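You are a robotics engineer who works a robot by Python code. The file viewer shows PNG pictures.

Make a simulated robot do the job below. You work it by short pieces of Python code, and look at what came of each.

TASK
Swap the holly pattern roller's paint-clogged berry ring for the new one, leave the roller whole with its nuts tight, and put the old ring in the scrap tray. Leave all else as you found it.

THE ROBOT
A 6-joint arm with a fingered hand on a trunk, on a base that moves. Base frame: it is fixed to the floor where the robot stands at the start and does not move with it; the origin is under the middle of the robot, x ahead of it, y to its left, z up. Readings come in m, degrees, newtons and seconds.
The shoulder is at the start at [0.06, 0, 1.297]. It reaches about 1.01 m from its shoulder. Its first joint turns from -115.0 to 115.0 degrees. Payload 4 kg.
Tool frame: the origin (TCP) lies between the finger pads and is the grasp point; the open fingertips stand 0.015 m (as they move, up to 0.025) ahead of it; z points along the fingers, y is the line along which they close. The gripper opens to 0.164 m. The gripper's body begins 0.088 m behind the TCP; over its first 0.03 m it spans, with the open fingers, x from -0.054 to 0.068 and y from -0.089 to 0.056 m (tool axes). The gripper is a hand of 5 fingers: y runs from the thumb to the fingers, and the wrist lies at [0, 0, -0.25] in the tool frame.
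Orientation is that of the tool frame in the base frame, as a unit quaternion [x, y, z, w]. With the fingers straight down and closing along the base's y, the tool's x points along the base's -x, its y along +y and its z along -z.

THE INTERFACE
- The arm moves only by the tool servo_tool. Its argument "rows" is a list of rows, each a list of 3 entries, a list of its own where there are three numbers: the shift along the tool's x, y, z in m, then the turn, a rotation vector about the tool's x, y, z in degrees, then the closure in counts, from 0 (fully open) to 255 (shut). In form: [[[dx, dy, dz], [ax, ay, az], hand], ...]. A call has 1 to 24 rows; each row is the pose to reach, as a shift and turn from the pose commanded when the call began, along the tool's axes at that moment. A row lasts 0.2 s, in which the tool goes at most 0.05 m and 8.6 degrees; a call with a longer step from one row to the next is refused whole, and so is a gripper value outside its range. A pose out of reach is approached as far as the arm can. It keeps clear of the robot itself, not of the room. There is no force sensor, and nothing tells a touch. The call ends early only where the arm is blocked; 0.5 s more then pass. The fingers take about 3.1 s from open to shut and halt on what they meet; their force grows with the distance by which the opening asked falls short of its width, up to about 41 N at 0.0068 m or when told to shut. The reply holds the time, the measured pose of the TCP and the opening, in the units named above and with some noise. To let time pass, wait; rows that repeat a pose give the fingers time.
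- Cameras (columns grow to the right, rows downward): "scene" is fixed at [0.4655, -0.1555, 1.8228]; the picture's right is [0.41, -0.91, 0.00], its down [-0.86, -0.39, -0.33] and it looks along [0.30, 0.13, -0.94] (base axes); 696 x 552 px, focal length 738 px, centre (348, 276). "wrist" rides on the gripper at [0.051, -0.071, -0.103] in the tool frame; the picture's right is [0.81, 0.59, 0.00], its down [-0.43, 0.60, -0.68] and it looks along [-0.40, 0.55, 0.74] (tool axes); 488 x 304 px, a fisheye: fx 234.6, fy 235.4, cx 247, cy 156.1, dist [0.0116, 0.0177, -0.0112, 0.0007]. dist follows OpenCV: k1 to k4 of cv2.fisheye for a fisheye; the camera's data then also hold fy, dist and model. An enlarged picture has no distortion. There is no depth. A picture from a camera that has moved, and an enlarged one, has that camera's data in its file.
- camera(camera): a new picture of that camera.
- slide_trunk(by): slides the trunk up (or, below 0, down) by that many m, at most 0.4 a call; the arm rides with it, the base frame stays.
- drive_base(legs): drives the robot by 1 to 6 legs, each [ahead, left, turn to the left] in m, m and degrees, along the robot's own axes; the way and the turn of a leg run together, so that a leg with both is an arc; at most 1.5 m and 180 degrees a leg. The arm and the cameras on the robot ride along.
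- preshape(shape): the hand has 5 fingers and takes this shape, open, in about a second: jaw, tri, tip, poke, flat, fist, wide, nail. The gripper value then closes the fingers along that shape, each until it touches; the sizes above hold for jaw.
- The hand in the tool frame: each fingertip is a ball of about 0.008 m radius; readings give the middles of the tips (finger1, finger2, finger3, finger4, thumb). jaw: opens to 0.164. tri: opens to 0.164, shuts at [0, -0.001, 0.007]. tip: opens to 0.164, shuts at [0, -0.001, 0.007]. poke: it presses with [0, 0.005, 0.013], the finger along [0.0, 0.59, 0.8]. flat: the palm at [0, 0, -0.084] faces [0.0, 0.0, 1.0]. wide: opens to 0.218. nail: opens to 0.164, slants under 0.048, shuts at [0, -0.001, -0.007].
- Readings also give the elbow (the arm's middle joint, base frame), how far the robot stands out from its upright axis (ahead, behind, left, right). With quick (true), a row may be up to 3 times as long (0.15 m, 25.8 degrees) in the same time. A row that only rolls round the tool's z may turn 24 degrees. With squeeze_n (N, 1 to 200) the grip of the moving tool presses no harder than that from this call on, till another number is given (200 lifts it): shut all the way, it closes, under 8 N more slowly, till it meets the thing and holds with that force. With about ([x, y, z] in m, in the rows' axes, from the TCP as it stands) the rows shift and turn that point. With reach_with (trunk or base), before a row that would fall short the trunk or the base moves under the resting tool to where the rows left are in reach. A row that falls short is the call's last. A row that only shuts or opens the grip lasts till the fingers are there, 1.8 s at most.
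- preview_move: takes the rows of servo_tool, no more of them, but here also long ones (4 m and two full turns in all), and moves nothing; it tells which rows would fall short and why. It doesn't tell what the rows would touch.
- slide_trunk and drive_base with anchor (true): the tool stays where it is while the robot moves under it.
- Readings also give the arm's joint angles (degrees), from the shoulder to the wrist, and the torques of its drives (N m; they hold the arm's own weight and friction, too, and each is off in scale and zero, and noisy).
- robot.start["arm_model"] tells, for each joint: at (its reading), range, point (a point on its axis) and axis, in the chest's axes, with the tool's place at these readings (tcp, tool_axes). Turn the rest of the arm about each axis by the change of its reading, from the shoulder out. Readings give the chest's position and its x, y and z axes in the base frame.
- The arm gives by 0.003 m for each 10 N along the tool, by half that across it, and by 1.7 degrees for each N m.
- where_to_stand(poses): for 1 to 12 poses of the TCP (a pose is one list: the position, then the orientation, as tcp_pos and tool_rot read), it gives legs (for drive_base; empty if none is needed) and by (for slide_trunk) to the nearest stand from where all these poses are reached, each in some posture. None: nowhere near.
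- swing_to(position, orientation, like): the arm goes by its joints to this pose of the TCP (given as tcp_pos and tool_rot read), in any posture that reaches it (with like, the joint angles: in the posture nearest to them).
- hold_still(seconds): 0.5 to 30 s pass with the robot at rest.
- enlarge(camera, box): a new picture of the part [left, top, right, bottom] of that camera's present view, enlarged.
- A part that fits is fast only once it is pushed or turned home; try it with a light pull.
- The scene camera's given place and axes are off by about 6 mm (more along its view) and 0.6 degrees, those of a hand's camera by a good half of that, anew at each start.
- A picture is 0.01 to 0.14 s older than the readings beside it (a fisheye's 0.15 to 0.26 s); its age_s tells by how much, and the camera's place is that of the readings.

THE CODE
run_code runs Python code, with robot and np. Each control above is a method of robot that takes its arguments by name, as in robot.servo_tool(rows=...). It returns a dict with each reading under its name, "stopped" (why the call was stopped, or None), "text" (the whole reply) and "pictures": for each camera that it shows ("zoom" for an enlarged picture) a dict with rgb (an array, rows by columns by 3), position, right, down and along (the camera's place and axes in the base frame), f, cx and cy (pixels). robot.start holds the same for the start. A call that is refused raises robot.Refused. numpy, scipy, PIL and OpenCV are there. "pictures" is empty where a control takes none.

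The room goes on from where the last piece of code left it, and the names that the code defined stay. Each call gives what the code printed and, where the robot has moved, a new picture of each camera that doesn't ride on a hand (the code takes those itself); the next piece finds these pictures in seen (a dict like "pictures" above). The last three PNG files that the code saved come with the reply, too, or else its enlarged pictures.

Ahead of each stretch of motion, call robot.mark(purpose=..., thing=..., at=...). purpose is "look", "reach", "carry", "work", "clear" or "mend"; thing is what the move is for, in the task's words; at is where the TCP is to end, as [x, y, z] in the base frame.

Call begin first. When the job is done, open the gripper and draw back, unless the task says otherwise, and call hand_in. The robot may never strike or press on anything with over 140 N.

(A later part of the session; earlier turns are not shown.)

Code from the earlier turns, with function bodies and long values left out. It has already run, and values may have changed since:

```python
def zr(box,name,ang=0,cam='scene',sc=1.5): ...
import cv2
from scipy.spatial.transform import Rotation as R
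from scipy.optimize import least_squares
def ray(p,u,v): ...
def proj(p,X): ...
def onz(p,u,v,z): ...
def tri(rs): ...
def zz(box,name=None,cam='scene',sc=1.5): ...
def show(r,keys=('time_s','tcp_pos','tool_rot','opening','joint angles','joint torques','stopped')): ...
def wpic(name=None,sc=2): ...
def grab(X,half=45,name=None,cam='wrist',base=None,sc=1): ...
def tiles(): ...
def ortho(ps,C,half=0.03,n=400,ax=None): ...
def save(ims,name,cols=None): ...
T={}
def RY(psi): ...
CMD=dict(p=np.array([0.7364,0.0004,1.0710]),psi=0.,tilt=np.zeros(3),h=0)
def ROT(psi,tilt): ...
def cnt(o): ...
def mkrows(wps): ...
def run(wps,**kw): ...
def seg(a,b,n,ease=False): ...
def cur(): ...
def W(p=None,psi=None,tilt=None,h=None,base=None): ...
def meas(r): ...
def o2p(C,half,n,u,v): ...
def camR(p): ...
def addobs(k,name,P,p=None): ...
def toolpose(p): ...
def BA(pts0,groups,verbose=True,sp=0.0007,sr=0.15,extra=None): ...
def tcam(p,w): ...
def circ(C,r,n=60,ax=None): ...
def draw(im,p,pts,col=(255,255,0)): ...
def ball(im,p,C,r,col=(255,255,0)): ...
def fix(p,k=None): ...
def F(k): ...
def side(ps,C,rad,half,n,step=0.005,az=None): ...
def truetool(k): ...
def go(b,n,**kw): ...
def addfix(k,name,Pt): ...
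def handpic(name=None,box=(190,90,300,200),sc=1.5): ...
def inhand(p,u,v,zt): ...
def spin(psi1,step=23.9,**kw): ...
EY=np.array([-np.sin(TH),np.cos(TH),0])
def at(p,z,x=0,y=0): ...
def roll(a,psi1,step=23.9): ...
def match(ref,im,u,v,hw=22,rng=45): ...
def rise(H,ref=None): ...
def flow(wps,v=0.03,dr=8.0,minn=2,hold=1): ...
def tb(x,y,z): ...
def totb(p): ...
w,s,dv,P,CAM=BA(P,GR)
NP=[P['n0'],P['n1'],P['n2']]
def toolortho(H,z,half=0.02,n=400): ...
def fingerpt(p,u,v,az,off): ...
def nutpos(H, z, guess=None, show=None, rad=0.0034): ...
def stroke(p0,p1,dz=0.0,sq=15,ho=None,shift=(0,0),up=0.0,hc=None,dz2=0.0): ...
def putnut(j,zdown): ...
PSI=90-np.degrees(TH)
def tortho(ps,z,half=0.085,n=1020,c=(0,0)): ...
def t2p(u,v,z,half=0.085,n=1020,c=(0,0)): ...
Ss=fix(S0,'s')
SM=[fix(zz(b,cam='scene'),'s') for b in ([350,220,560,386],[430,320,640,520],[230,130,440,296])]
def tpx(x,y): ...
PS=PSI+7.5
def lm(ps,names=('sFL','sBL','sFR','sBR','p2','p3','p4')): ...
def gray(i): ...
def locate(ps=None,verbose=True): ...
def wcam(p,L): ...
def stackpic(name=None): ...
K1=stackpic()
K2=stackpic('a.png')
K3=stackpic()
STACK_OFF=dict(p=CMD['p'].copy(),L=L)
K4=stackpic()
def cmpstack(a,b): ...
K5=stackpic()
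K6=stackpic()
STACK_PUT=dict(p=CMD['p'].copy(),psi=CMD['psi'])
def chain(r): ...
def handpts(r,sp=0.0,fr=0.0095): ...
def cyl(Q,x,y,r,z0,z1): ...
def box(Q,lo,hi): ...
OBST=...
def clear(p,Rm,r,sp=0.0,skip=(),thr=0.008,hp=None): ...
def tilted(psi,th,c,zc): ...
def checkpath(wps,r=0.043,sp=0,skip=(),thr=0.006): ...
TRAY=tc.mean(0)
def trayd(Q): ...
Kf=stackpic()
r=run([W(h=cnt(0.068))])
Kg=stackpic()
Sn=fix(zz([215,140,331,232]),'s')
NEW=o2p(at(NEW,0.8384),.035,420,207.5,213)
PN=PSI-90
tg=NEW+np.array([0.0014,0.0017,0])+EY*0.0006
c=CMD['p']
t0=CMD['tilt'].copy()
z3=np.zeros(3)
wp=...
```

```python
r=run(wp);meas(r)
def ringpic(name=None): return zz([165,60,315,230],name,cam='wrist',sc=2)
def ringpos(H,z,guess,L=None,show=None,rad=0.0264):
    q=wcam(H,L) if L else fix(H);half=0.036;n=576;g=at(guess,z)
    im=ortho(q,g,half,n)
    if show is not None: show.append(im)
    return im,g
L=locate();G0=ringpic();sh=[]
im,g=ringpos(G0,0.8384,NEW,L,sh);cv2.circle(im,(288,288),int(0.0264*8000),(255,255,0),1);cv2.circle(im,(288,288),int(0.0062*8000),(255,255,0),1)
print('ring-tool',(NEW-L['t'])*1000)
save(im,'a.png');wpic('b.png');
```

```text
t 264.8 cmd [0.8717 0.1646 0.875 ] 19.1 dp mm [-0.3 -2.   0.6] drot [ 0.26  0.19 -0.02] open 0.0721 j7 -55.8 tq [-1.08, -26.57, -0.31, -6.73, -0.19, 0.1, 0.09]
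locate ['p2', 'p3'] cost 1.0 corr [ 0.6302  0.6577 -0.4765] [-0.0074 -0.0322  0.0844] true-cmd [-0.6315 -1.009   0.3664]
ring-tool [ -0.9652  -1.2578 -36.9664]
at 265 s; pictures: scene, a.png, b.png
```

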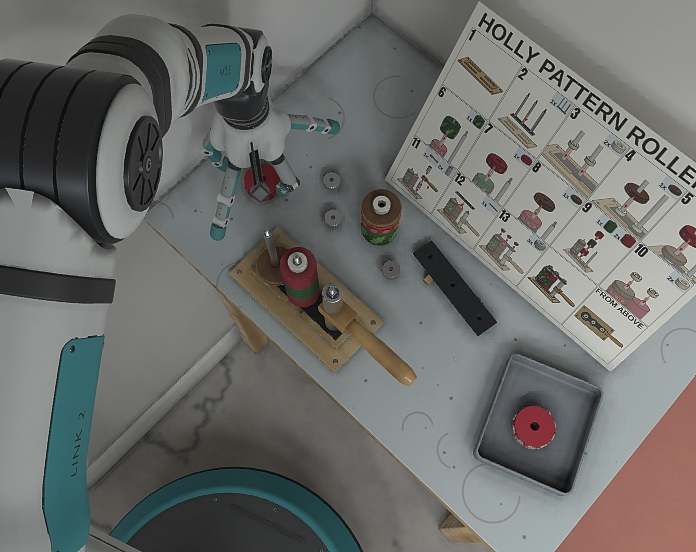

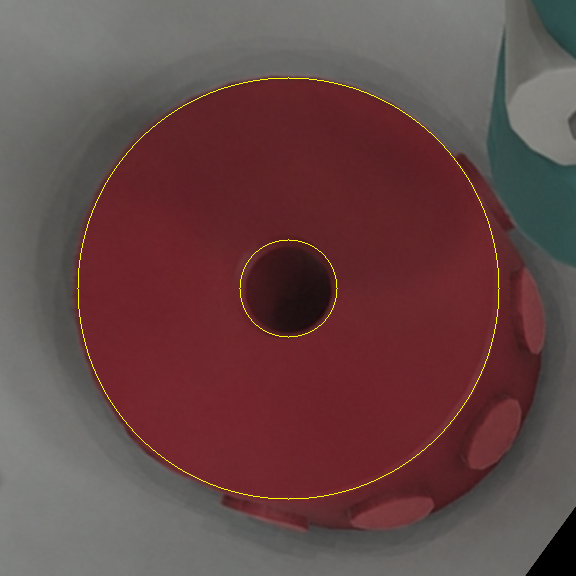

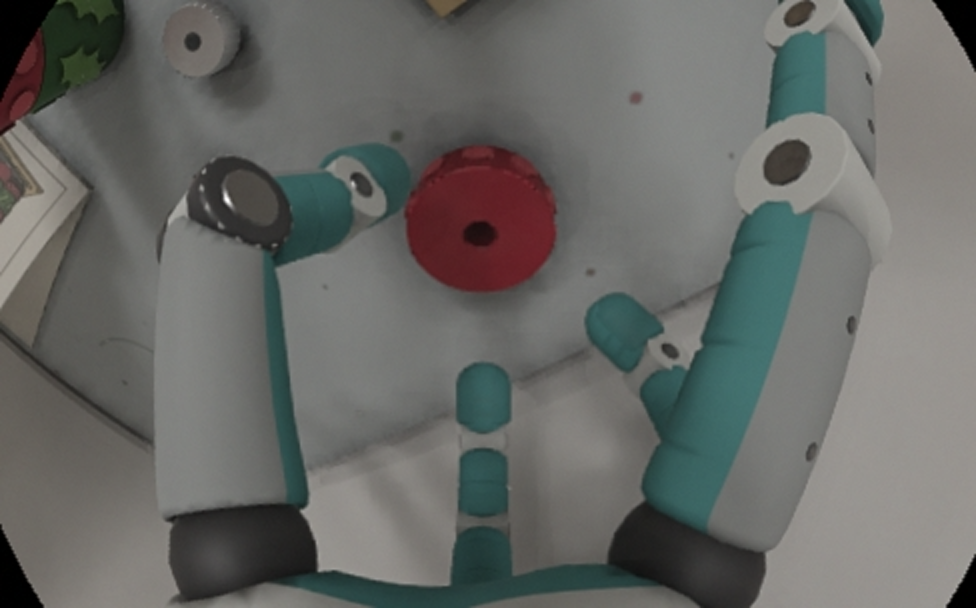

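```python
b=W(at(CMD['p'],0.8380)+[-0.0005,-0.0005,0],h=cnt(0.066))
wp=flow([b],v=0.012,hold=0);wp+=[W(h=cnt(0.044),base=b)]
r=run(wp,squeeze_n=14);meas(r);print(r['fingertips'])
G1=ringpic();L=locate()
robot.mark(purpose='carry',thing='new berry ring',at=[float(NP[0][0]),float(NP[0][1]),0.896])
c=CMD['p'];tg=NP[0]+np.array([0.0014,0.0018,0])
wp=flow([W(at(c,0.87)),W(at(c,0.97),psi=PN+4),W(at(c,1.018,-0.02,-0.035),psi=PN+45),W(at(tg,1.02),psi=PS-8),W(at(tg,1.005),psi=PS)],v=0.025,dr=7)
checkpath(wp,0.031,1.0,skip=('new',),thr=0.012)
r=run(wp);meas(r);print(r['fingertips'])
G2=ringpic();L=locate()
save([G1['rgb'],G2['rgb']],'a.png')
print('post in tool',L['R'].T@(at(NP[0],0.9765)-L['t'])*1000)
ims=[tortho(G,0.0005,0.036,576) for G in (G1,G2)]
for im in ims: cv2.circle(im,(288,288),int(0.0264*8000),(255,255,0),1);cv2.circle(im,(288,288),int(0.0062*8000),(255,255,0),1)
save(ims,'b.png')
```

```text
t 267.5 cmd [0.8712 0.1641 0.838 ] 19.1 dp mm [-1.6 -2.3 -0.5] drot [ 0.26  0.19 -0.02] open 0.0524 j7 -55.7 tq [-0.16, -27.66, -0.21, -6.26, -0.15, 0.01, 0.06]
[[0.1033, -0.0333, -0.0028], [0.0191, 0.027, 0.0058], [-0.0184, 0.0259, 0.0059], [-0.1014, -0.0332, -0.0014], [0.0004, -0.0329, 0.0053]]
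locate ['p3'] cost 0.1 corr [ 0.2994 -0.4526 -0.2186] [-0.0033 -0.0056  0.0066] true-cmd [-0.4957 -1.3366 -0.1403]
t 272.3 cmd [0.7553 0.0832 1.005 ] 116.6 dp mm [-1.4 -0.3  0.6] drot [-0.11 -0.47 -0.23] open 0.0518 j7 36.7 tq [-0.55, -19.52, -0.17, -6.35, -0.17, 0.08, 0.05]
[[0.0997, -0.0325, -0.0004], [0.0191, 0.027, 0.0058], [-0.0184, 0.0259, 0.0059], [-0.0918, -0.0306, 0.0041], [0.0004, -0.0329, 0.0053]]
locate ['sFL', 'sBL', 'p2', 'p3'] cost 1.4 corr [-0.6767 -1.6021  0.5404] [-0.0514  0.0121  0.0147] true-cmd [-1.9374 -2.0137  0.4345]
post in tool [ 0.6521  0.3208 28.9312]
at 272 s; pictures: scene, a.png, b.png
```

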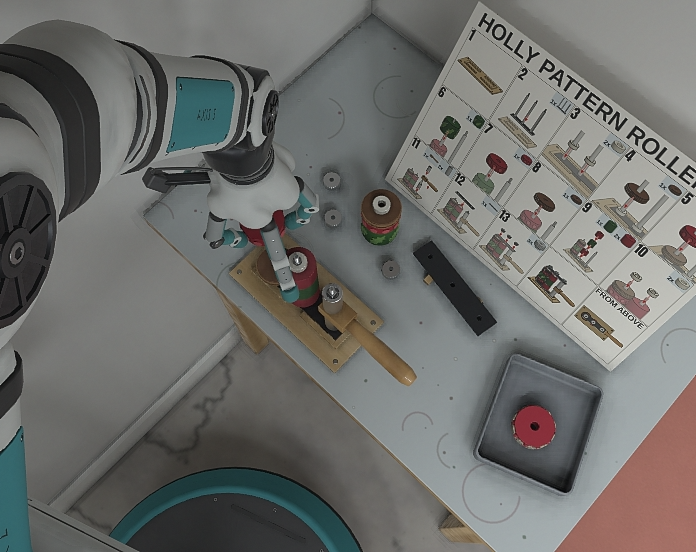

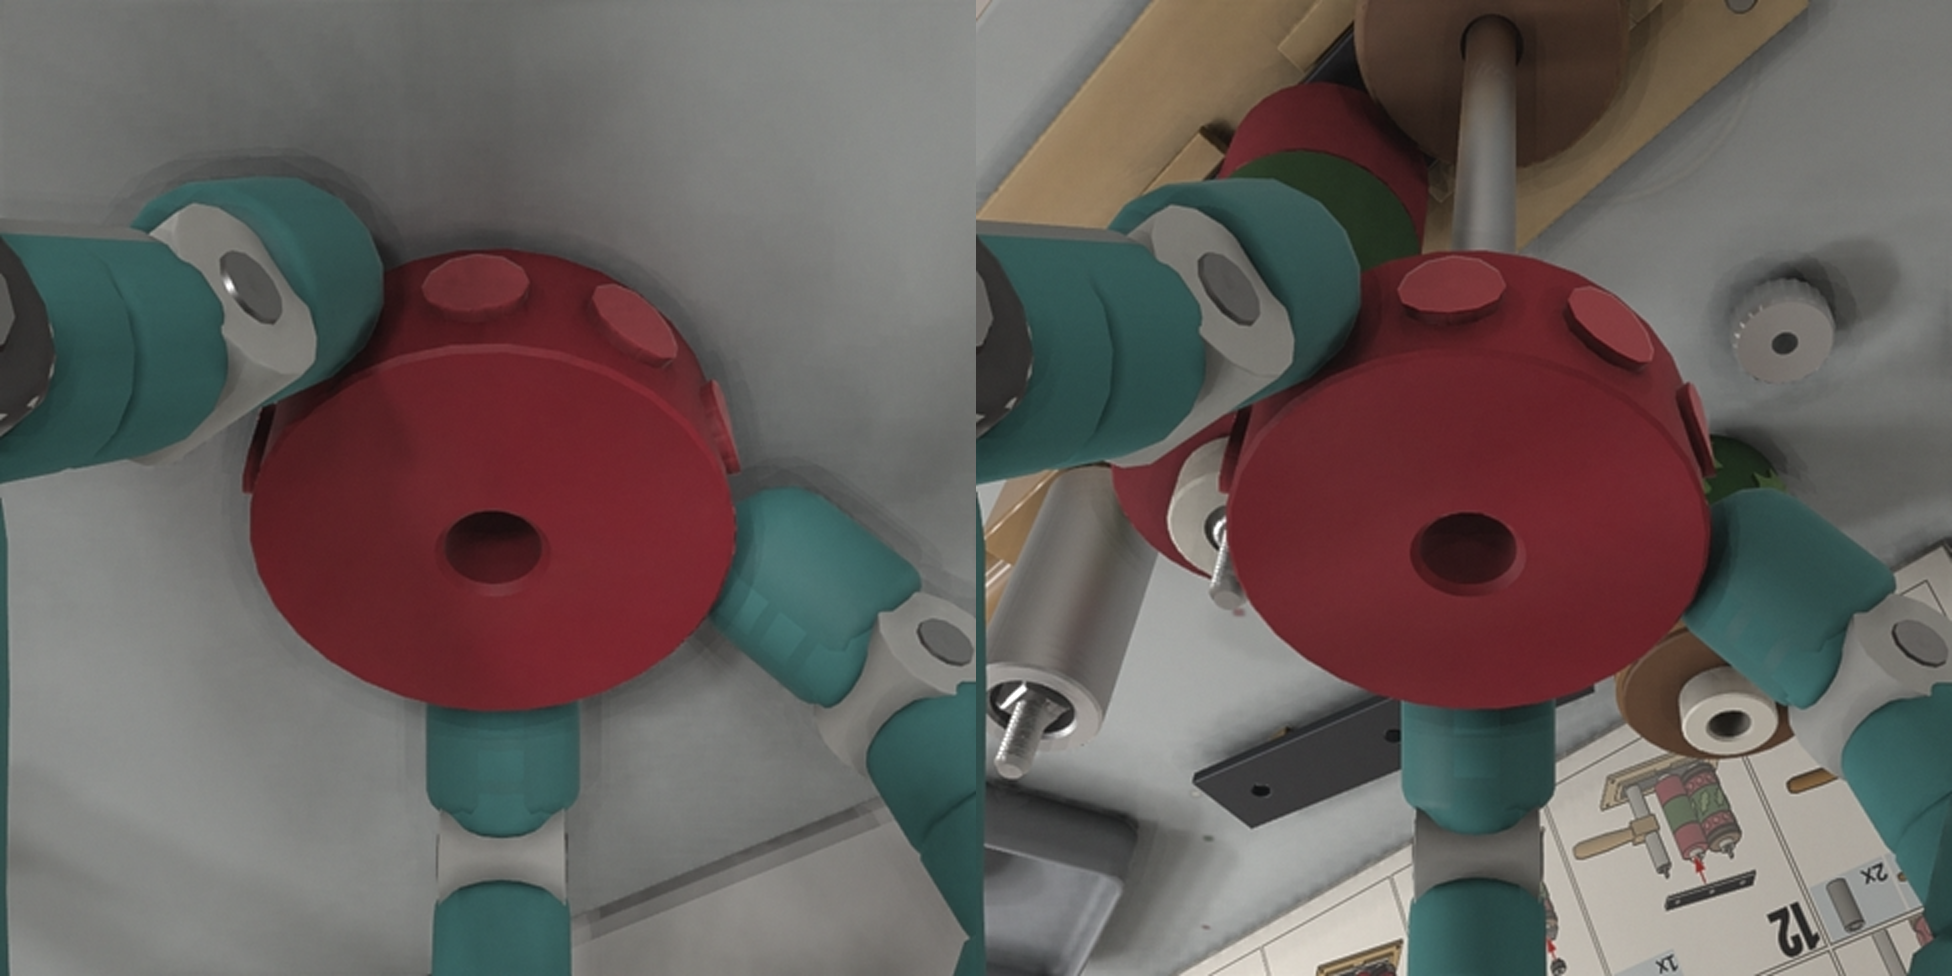

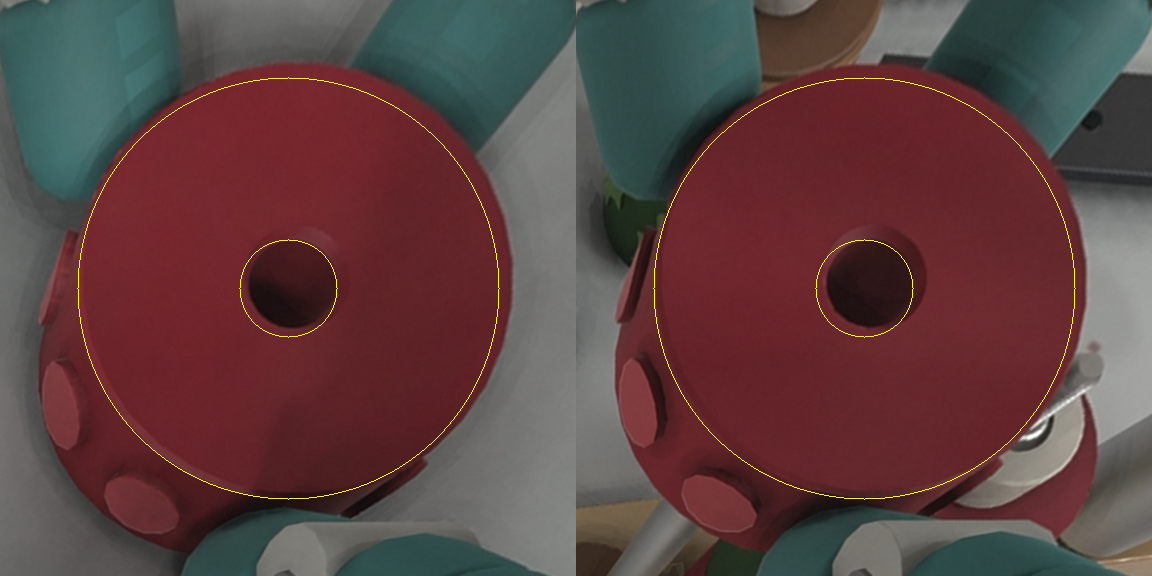

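```python
c=CMD['p'];dx=RY(PS).apply([0.0011,0,0])
wp=flow([W(c+dx+[0,0,-0.006]),W(c+dx+[0,0,-0.031])],v=0.004)
r=run(wp);meas(r)
G3=ringpic();L=locate();print('post in tool',L['R'].T@(at(NP[0],0.9765)-L['t'])*1000)
save([G2['rgb'],G3['rgb']],'a.png')
```

```text
t 274.6 cmd [0.7558 0.0842 0.974 ] 116.6 dp mm [-0.5 -2.2  0.1] drot [-0.11 -0.47 -0.23] open 0.0517 j7 36.7 tq [-0.4, -20.98, -0.25, -5.55, -0.03, 0.0, 0.02]
locate ['sFL', 'sBL', 'p2', 'p3'] cost 1.2 corr [-0.1249  0.5934 -0.032 ] [0.0132 0.0155 0.1213] true-cmd [-1.3578 -3.4961  0.1267]
post in tool [ 0.3861 -0.7929 -2.3769]
at 275 s; pictures: scene, a.png
```

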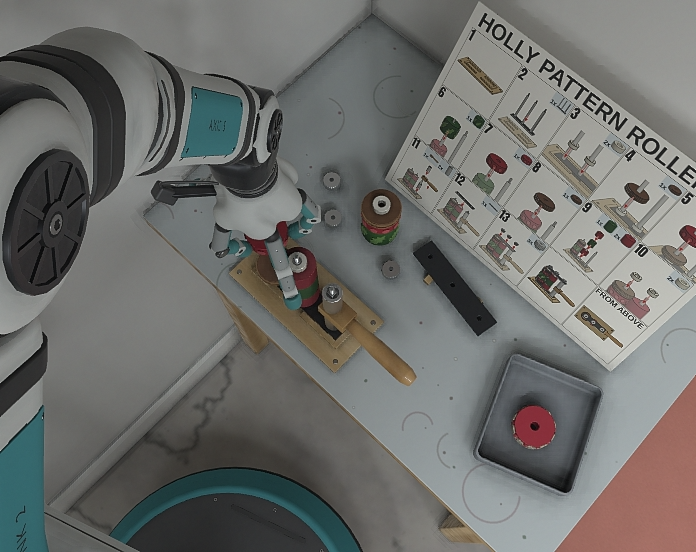

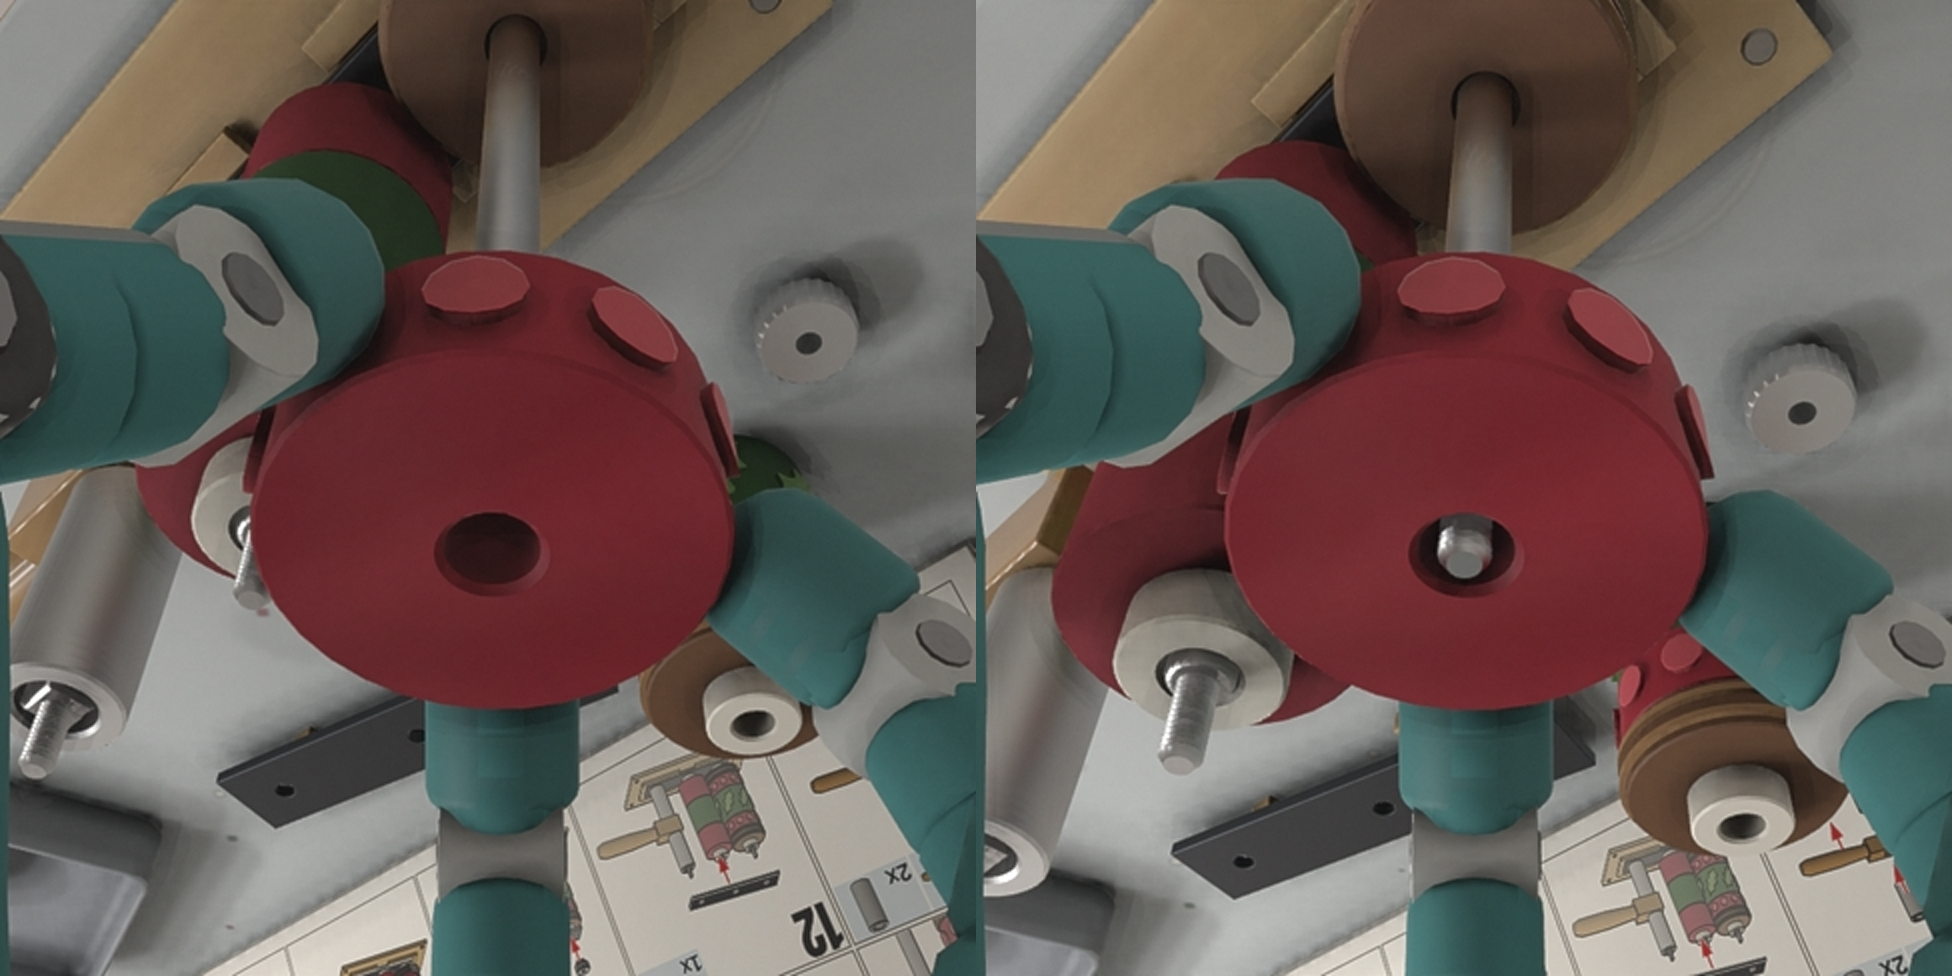

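```python
for sp,rr in ((1,0.032),(0.5,0.04),(0,0.043)): print(clear(at(NP[0],0.895),RY(PS),rr,sp,thr=0.008))
c=CMD['p']
r=run(flow([W(at(c,0.945)+[-0.0003,0,0]),W(at(c,0.8955)+[-0.0003,-0.0003,0])],v=0.009));meas(r)
G4=ringpic();L=locate();print('post in tool',L['R'].T@(at(NP[0],0.9765)-L['t'])*1000)
save(stackpic()['rgb'],'a.png')
```

```text
{'f3-ink': 4.0, 'f4-ink': -3.1, 'palm-post': 2.5, 'palm-ink': 2.5}
{'f3-ink': 4.2, 'f4-ink': -2.0, 'palm-post': 2.5, 'palm-ink': 2.5}
{'f3-ink': 4.6, 'f4-ink': -0.7, 'palm-post': 2.5, 'palm-ink': 2.5}
t 276.9 cmd [0.7555 0.0839 0.8955] 116.6 dp mm [-0.8 -1.7  1.9] drot [-0.11 -0.47 -0.23] open 0.0515 j7 37.2 tq [-1.9, -21.05, -0.29, -4.89, -0.02, -0.16, 0.0]
locate ['sFL', 'sBL'] cost 0.5 corr [-0.4633 -0.6926  0.7649] [-0.0089 -0.0031  0.003 ] true-cmd [-1.4786 -1.9156  2.1849]
post in tool [ -1.317    0.415  -78.8051]
at 277 s; pictures: scene, a.png
```

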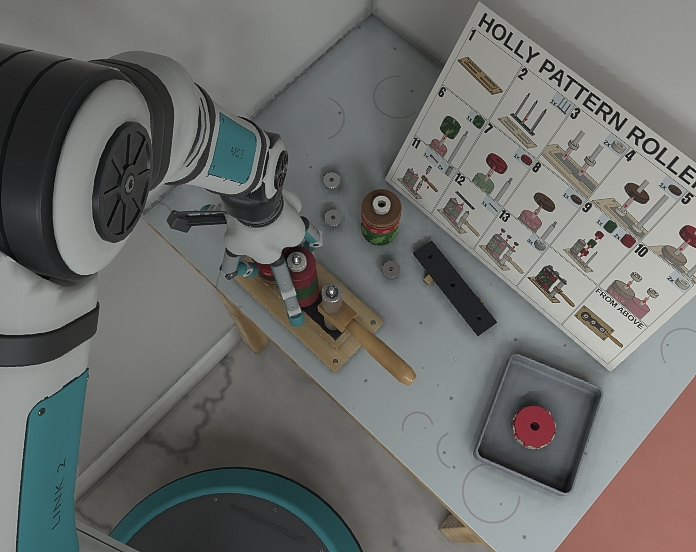

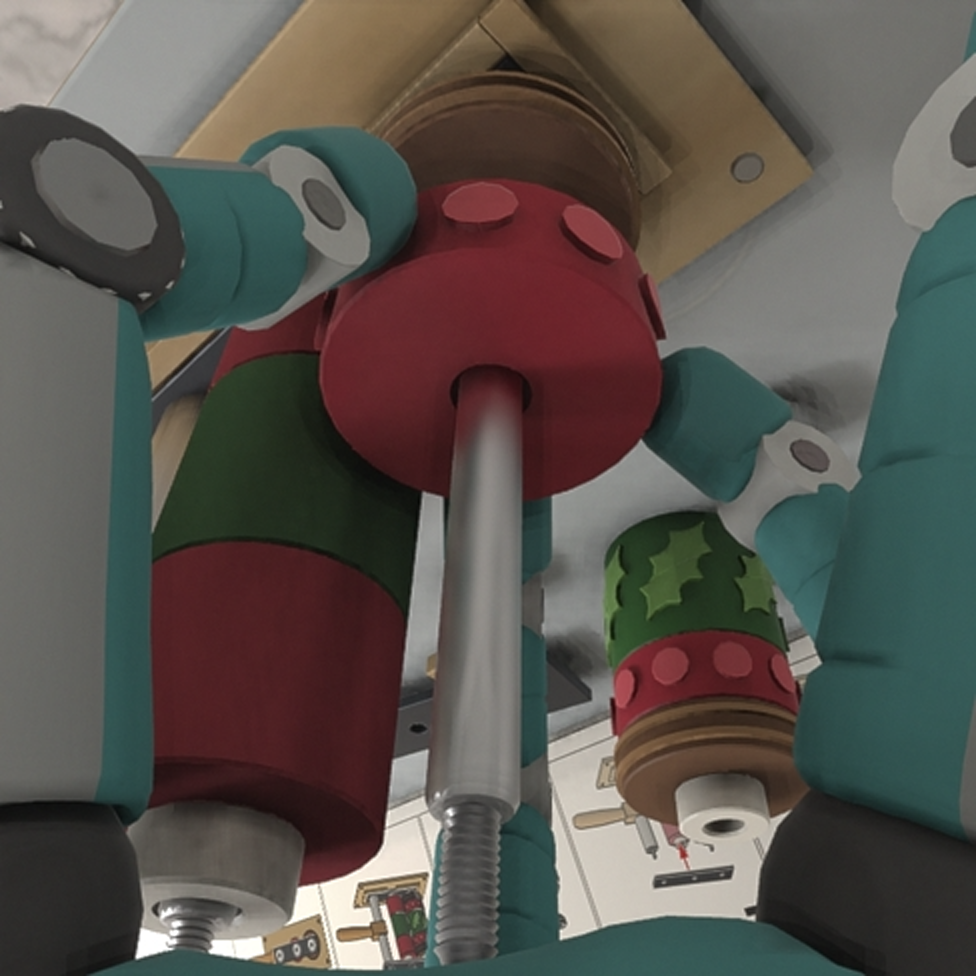

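```python
robot.mark(purpose='clear',thing='new berry ring',at=[float(x) for x in CMD['p']])
r=run([W(h=cnt(0.072))]);meas(r);print(r['fingertips'])
L=locate();K=stackpic();q=wcam(K,L);im=K['rgb'].copy()
for z,rr in ((0.8745,0.0262),(0.963,0.005)): draw(im,q,circ(at(NP[0],z),rr))
save(im,'a.png')
```

```text
t 278.5 cmd [0.7555 0.0839 0.8955] 116.6 dp mm [ 0.3 -0.3  0.4] drot [-0.11 -0.47 -0.23] open 0.0719 j7 37.0 tq [-0.15, -22.65, -0.15, -4.48, -0.09, 0.01, 0.02]
[[0.1139, -0.0373, -0.0113], [0.0264, 0.0359, 0.0047], [-0.0262, 0.0348, 0.0073], [-0.1118, -0.0359, -0.0112], [0.0001, -0.0439, 0.0064]]
locate ['sFL', 'sBL', 'p2', 'p3'] cost 1.1 corr [-0.7058 -0.3485 -0.8922] [-0.0243  0.0327  0.0738] true-cmd [-1.4963 -1.3664  0.1049]
at 279 s; pictures: scene, a.png
```

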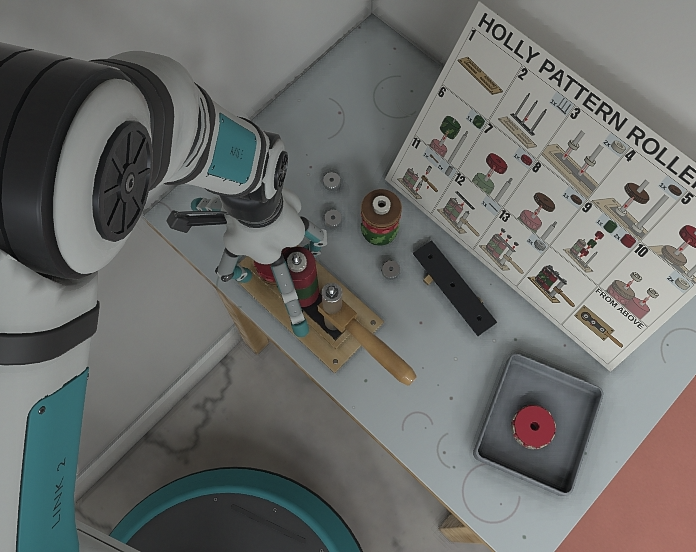

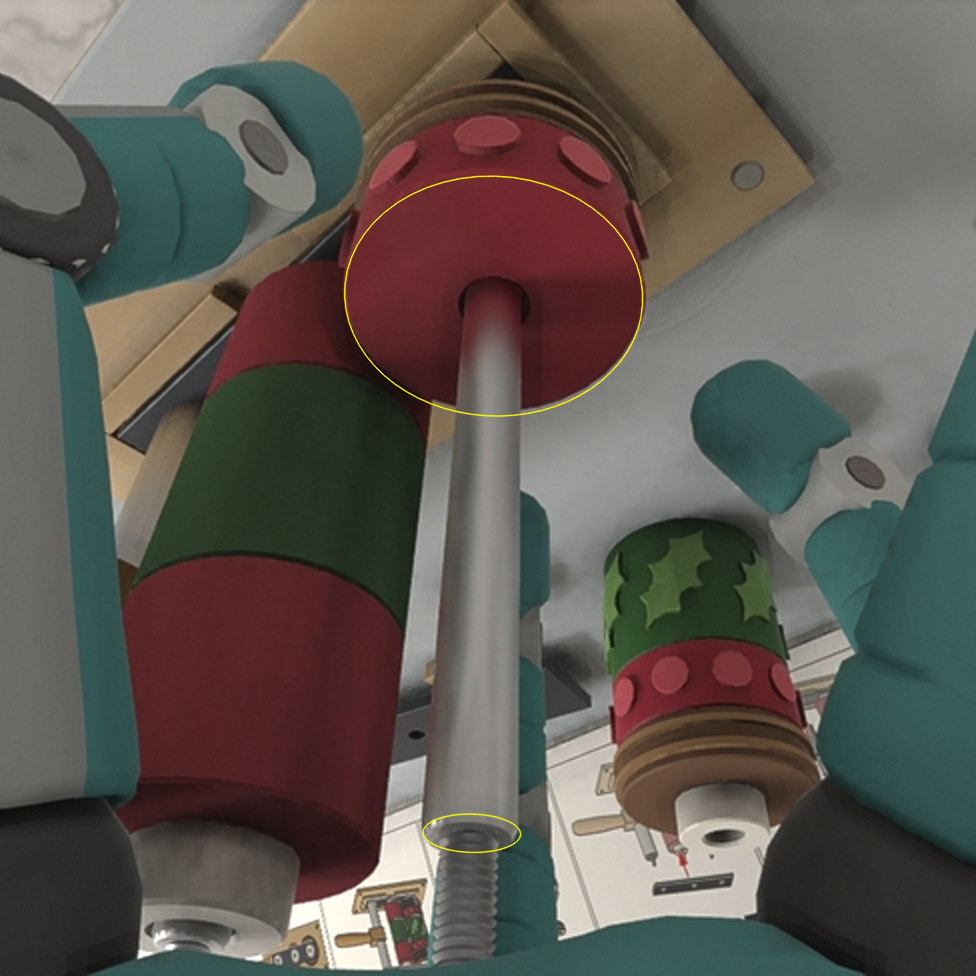

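```python
sp=STACK_PUT['p'];c=CMD['p']
robot.mark(purpose='reach',thing='holly ring with the parts above it',at=[float(sp[0]),float(sp[1]),0.855])
wp=flow([W(at(c,0.94)),W(at(c,1.003)),W(at(c,1.018,0.06,-0.02)),W(at(sp,0.985)),W(at(sp,0.93)),W(at(sp,0.8545))],v=0.028)
checkpath(wp,0.044,0,skip=('new',),thr=0.005)
r=run(wp);meas(r)
K7=stackpic();cmpstack(K3,K7);cmpstack(K6,K7)
save([K6['rgb'],K7['rgb']],'a.png')
```

```text
t 282.1 cmd [ 0.8775 -0.0228  0.8545] 116.6 dp mm [-3.5 -2.6  0.7] drot [ 0.06 -0.1   0.02] open 0.072 j7 24.3 tq [0.01, -26.51, -0.02, -5.89, -0.1, -0.09, 0.04]
spacer [23.7 -1.4] 0.99; berry [23.1  1.6] 0.95; leaf [-22.6  36.2] 0.58; leaf2 [20.   1.9] 0.98; 
spacer [ 19.2 -20.2] 0.99; berry [18.4 -8.1] 0.92; leaf [15.8 -3.4] 0.98; leaf2 [14.9 -4.9] 0.97;
at 282 s; pictures: scene, a.png
```

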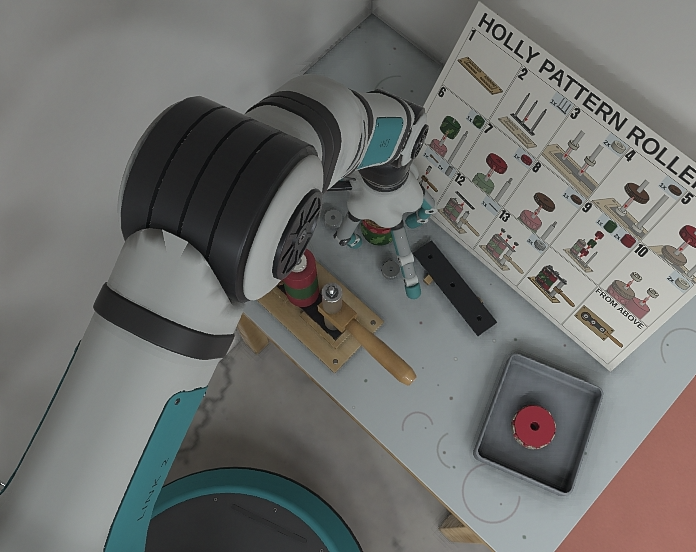

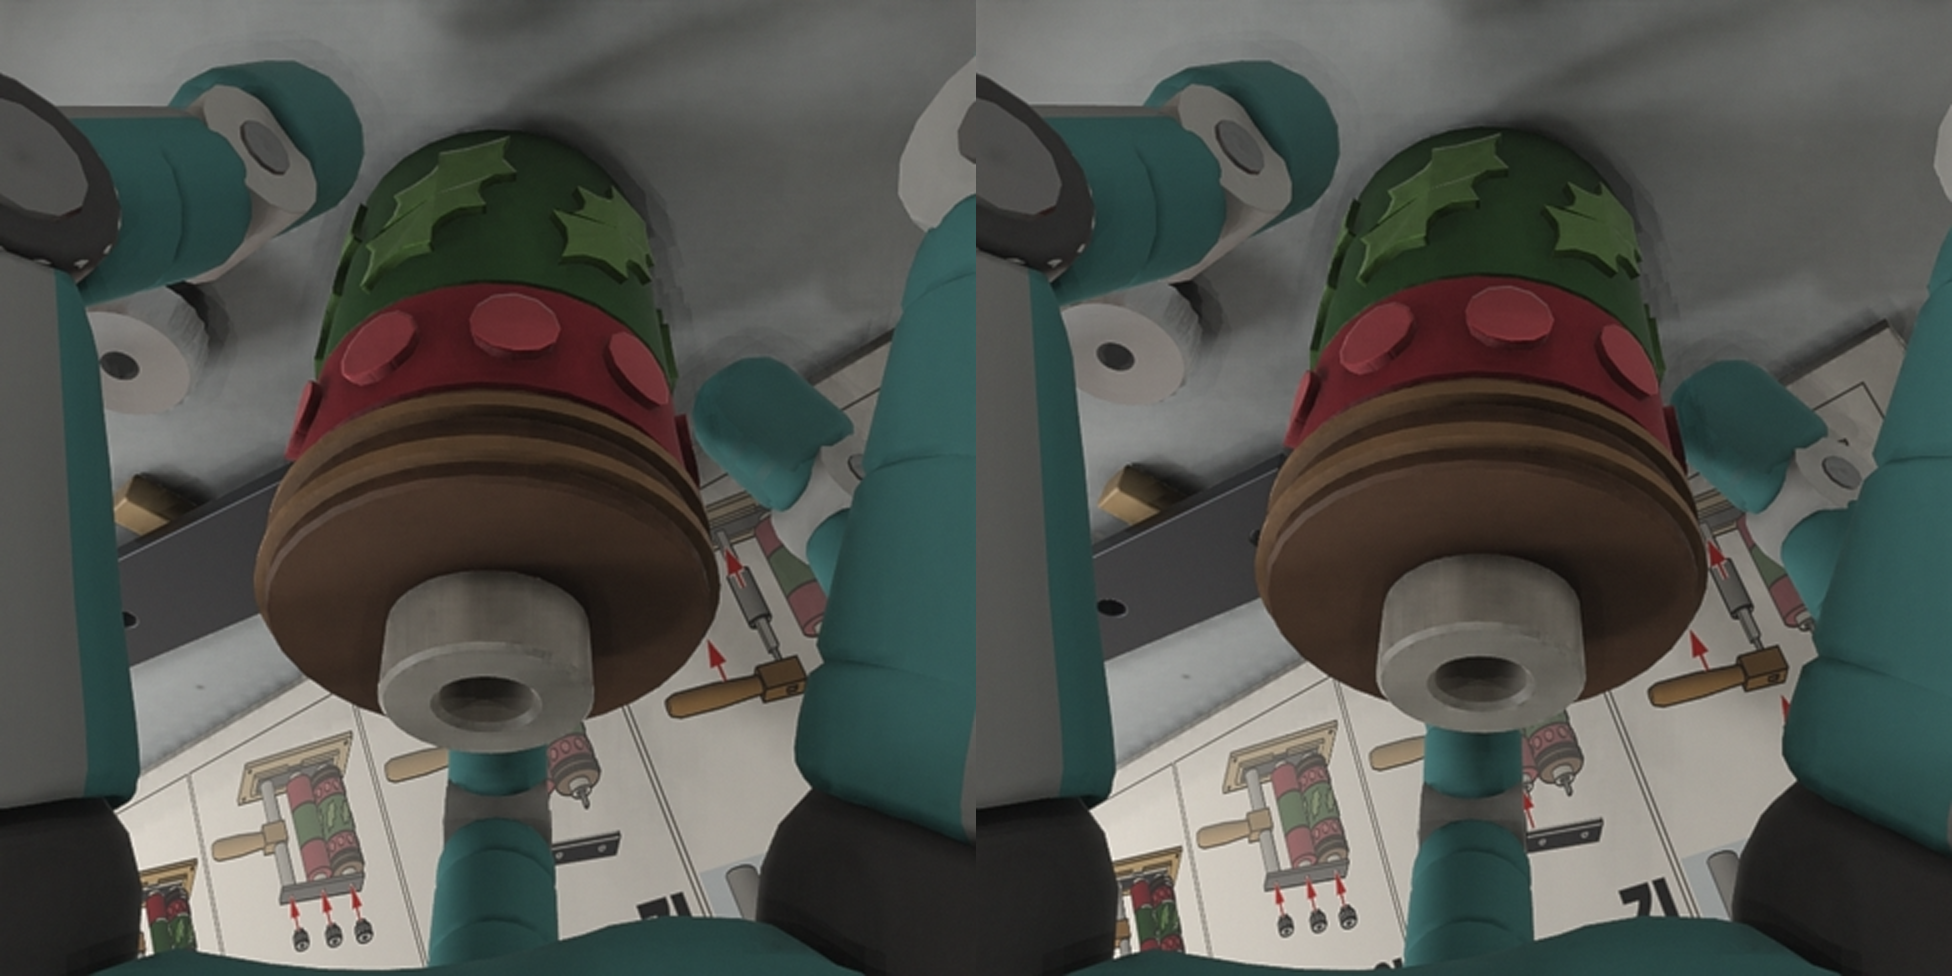

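```python
q3=tcam(K3,w)
def oncyl(q,u,v,rad,c=(-0.0003,0.0)):
    o,d=ray(q,u,v);o2=o[:2]-np.array(c);a=d[:2]@d[:2];b=o2@d[:2];cc=o2@o2-rad**2
    return o+d*(-b-np.sqrt(b*b-a*cc))/a
o,d=ray(q3,481,684);tt=-(o[:2]@d[:2])/(d[:2]@d[:2]);FS=[o+tt*d,oncyl(q3,511,316,0.028),oncyl(q3,378,340,0.028),oncyl(q3,632,360,0.028),oncyl(q3,575,230,0.0278)]
UV=[(481,684),(511,316),(378,340),(632,360),(575,230)]
print(np.array(FS))
def stackfit(K,tiltfree=True):
    ms=[match(K3['rgb'],K['rgb'],*uv,hw=38,rng=55) for uv in UV];q=tcam(K,w)
    def res(x):
        dR=R.from_rotvec(x[3:]);X=dR.apply(np.array(FS)-[0,0,0.006])+[0,0,0.006]+x[:3]
        e=(proj(q,X)-np.array([m[0] for m in ms]))*np.array([[1. if m[1]>0.8 else 0.05] for m in ms])
        return np.r_[e.ravel()/0.8,x[3:5]/np.radians(1.0 if tiltfree else 0.15),x[5]/np.radians(5)]
    so=least_squares(res,np.zeros(6),x_scale=0.001);x=so.x
    bot=R.from_rotvec(x[3:]).apply([0,0,0.029])+x[:3]+[0,0,0.006]
    print('stack shift mm',x[:3]*1000,'rot',np.degrees(x[3:]),'bottom',bot*1000,'cost %.1f'%so.cost,[round(m[1],2) for m in ms]);return x,bot
for K in (K1,K2,K4,K5,K6): stackfit(K)
x,bot=stackfit(K7,False)
d=RY(PS).apply([x[0],x[1],0]);print(d)
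b=W(CMD['p']+d,h=cnt(0.064))
r=run([b,W(h=cnt(0.060),base=b),W(h=cnt(0.045),base=b)],squeeze_n=14);meas(r);print(r['fingertips'])
K8=stackpic();stackfit(K8)
save(K8['rgb'],'a.png')
```

```text
[[-0.0004 -0.0003 -0.0514]
 [ 0.0187 -0.0206 -0.018 ]
 [ 0.0035 -0.0277 -0.0187]
 [ 0.027  -0.0061 -0.0183]
 [ 0.0243 -0.0129  0.0062]]
stack shift mm [-1.8381  6.5131  7.2943] rot [0.6347 2.1817 0.1374] bottom [-0.7338  6.1933 42.2715] cost 9.3 [0.58, 0.94, 0.72, 0.81, 0.95]
stack shift mm [ 0.4214  0.3823 -1.4833] rot [-0.5508 -0.0205  0.5808] bottom [ 0.4096  0.661  33.5153] cost 8.7 [0.99, 0.97, 0.88, 0.95, 0.98]
stack shift mm [-0.0312 -0.5434  0.1062] rot [0.1866 0.8061 0.5709] bottom [ 0.3773 -0.6359 35.1032] cost 4.7 [0.99, 0.97, 0.92, 0.93, 0.98]
stack shift mm [ 0.0943 -0.4402 -0.1334] rot [ 0.1022 -0.0297  0.0255] bottom [ 0.0793 -0.4919 34.8666] cost 0.7 [0.99, 0.97, 0.93, 0.93, 0.98]
stack shift mm [ 0.6862  0.0069 -2.5889] rot [-0.0607 -0.1453 -0.0838] bottom [ 0.6127  0.0377 32.411 ] cost 1.5 [0.99, 0.93, 0.76, 0.91, 0.98]
stack shift mm [1.889  2.2032 0.6357] rot [-0.0775  0.0556 -0.2188] bottom [ 1.9172  2.2424 35.6357] cost 13.3 [0.99, 0.95, 0.75, 0.85, 0.98]
[0.0028 0.0007 0.    ]
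t 284.4 cmd [ 0.8803 -0.0221  0.8545] 116.6 dp mm [-3.5 -2.7 -0.8] drot [ 0.06 -0.1   0.02] open 0.0522 j7 24.4 tq [-0.36, -27.48, -0.05, -6.64, -0.22, -0.07, 0.1]
[[0.0987, -0.032, 0.0015], [0.0185, 0.0274, 0.006], [-0.0193, 0.0267, 0.0052], [-0.1033, -0.0327, -0.0038], [0.0006, -0.0318, 0.0061]]
stack shift mm [-0.3699 -0.1816 -1.2978] rot [0.1192 0.1506 0.318 ] bottom [-0.2935 -0.2418 33.7021] cost 0.9 [0.99, 0.96, 0.84, 0.91, 0.98]
at 284 s; pictures: scene, a.png
```

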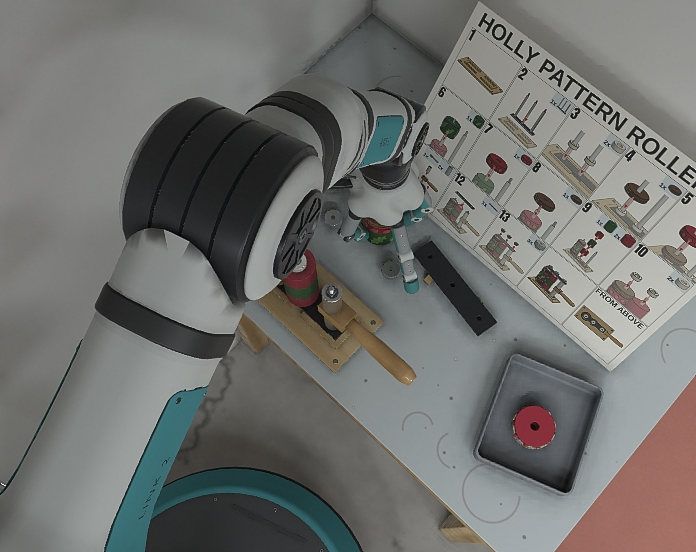

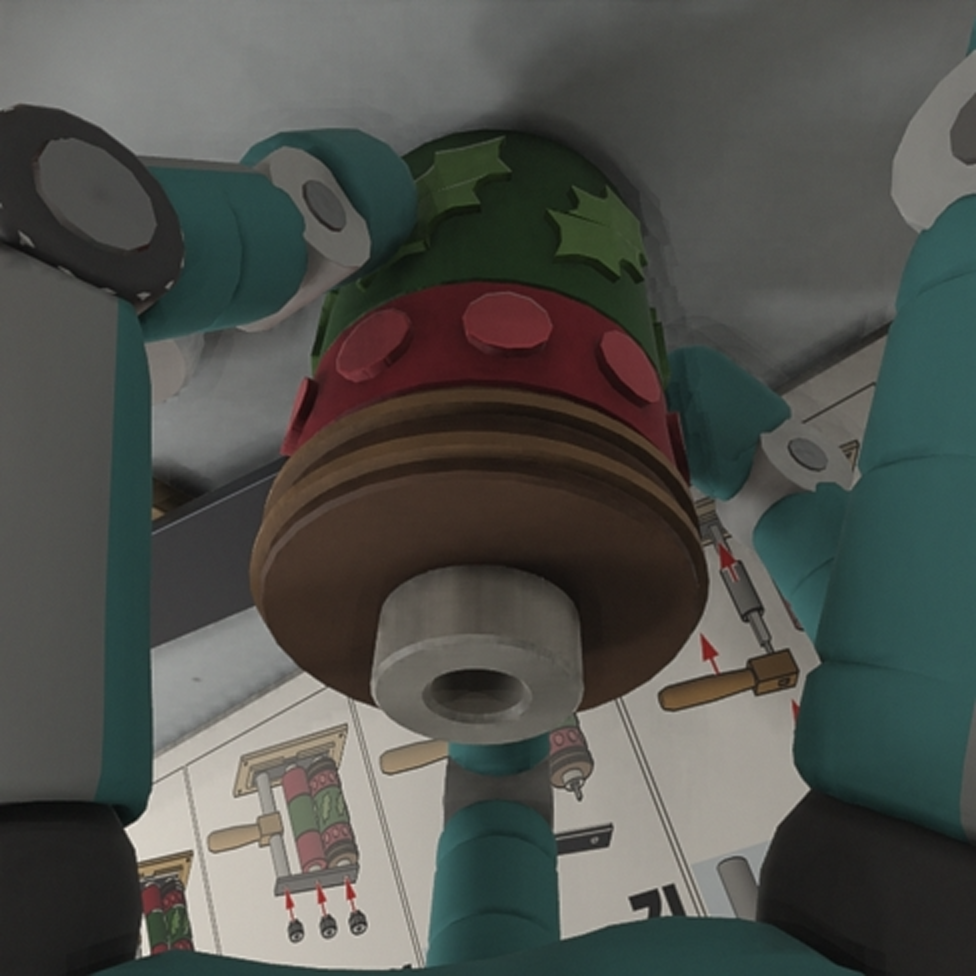

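```python
robot.mark(purpose='carry',thing='holly ring with the parts above it',at=[float(NP[0][0]),float(NP[0][1]),0.909])
c=CMD['p'];tg=STACK_OFF['p']+[-0.0003,0,0]
wp=flow([W(at(c,0.875)),W(at(c,0.96)),W(at(c,1.025,-0.04,0.018)),W(at(tg,1.034,0.025,-0.005)),W(at(tg,1.029)),W(at(tg,1.019))],v=0.02)
r=run(wp);meas(r);print(r['fingertips'])
K9=stackpic();x,bot=stackfit(K9);L=locate()
pt=L['R'].T@(at(NP[0],0.9765)-L['t']);print('post in tool',pt*1000,'tool tilt',np.degrees(L['R'][:2,2]))
save([K3['rgb'],K9['rgb']],'a.png')
```

```text
t 288.2 cmd [0.755  0.0831 1.019 ] 116.6 dp mm [ 1.  -0.9  0.2] drot [ 0.06 -0.1   0.02] open 0.0523 j7 36.4 tq [-0.01, -20.2, -0.08, -6.72, -0.07, 0.07, 0.02]
[[0.098, -0.0322, 0.002], [0.0197, 0.0261, 0.0058], [-0.0193, 0.0267, 0.0052], [-0.0892, -0.0288, 0.0056], [0.0006, -0.0318, 0.0061]]
stack shift mm [-0.1095 -0.4288 -1.1945] rot [-0.0062  0.0315 -0.1463] bottom [-0.0935 -0.4257 33.8055] cost 2.4 [0.99, 0.99, 0.9, 0.96, 0.99]
locate ['sFL', 'sBL', 'p2'] cost 0.5 corr [-0.4952 -0.7212  0.1376] [-0.0342  0.0301 -0.0017] true-cmd [ 0.1888 -1.9705  1.617 ]
post in tool [-0.1004 -1.4001 44.1149] tool tilt [-0.0033 -0.3003]
at 288 s; pictures: scene, a.png
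```

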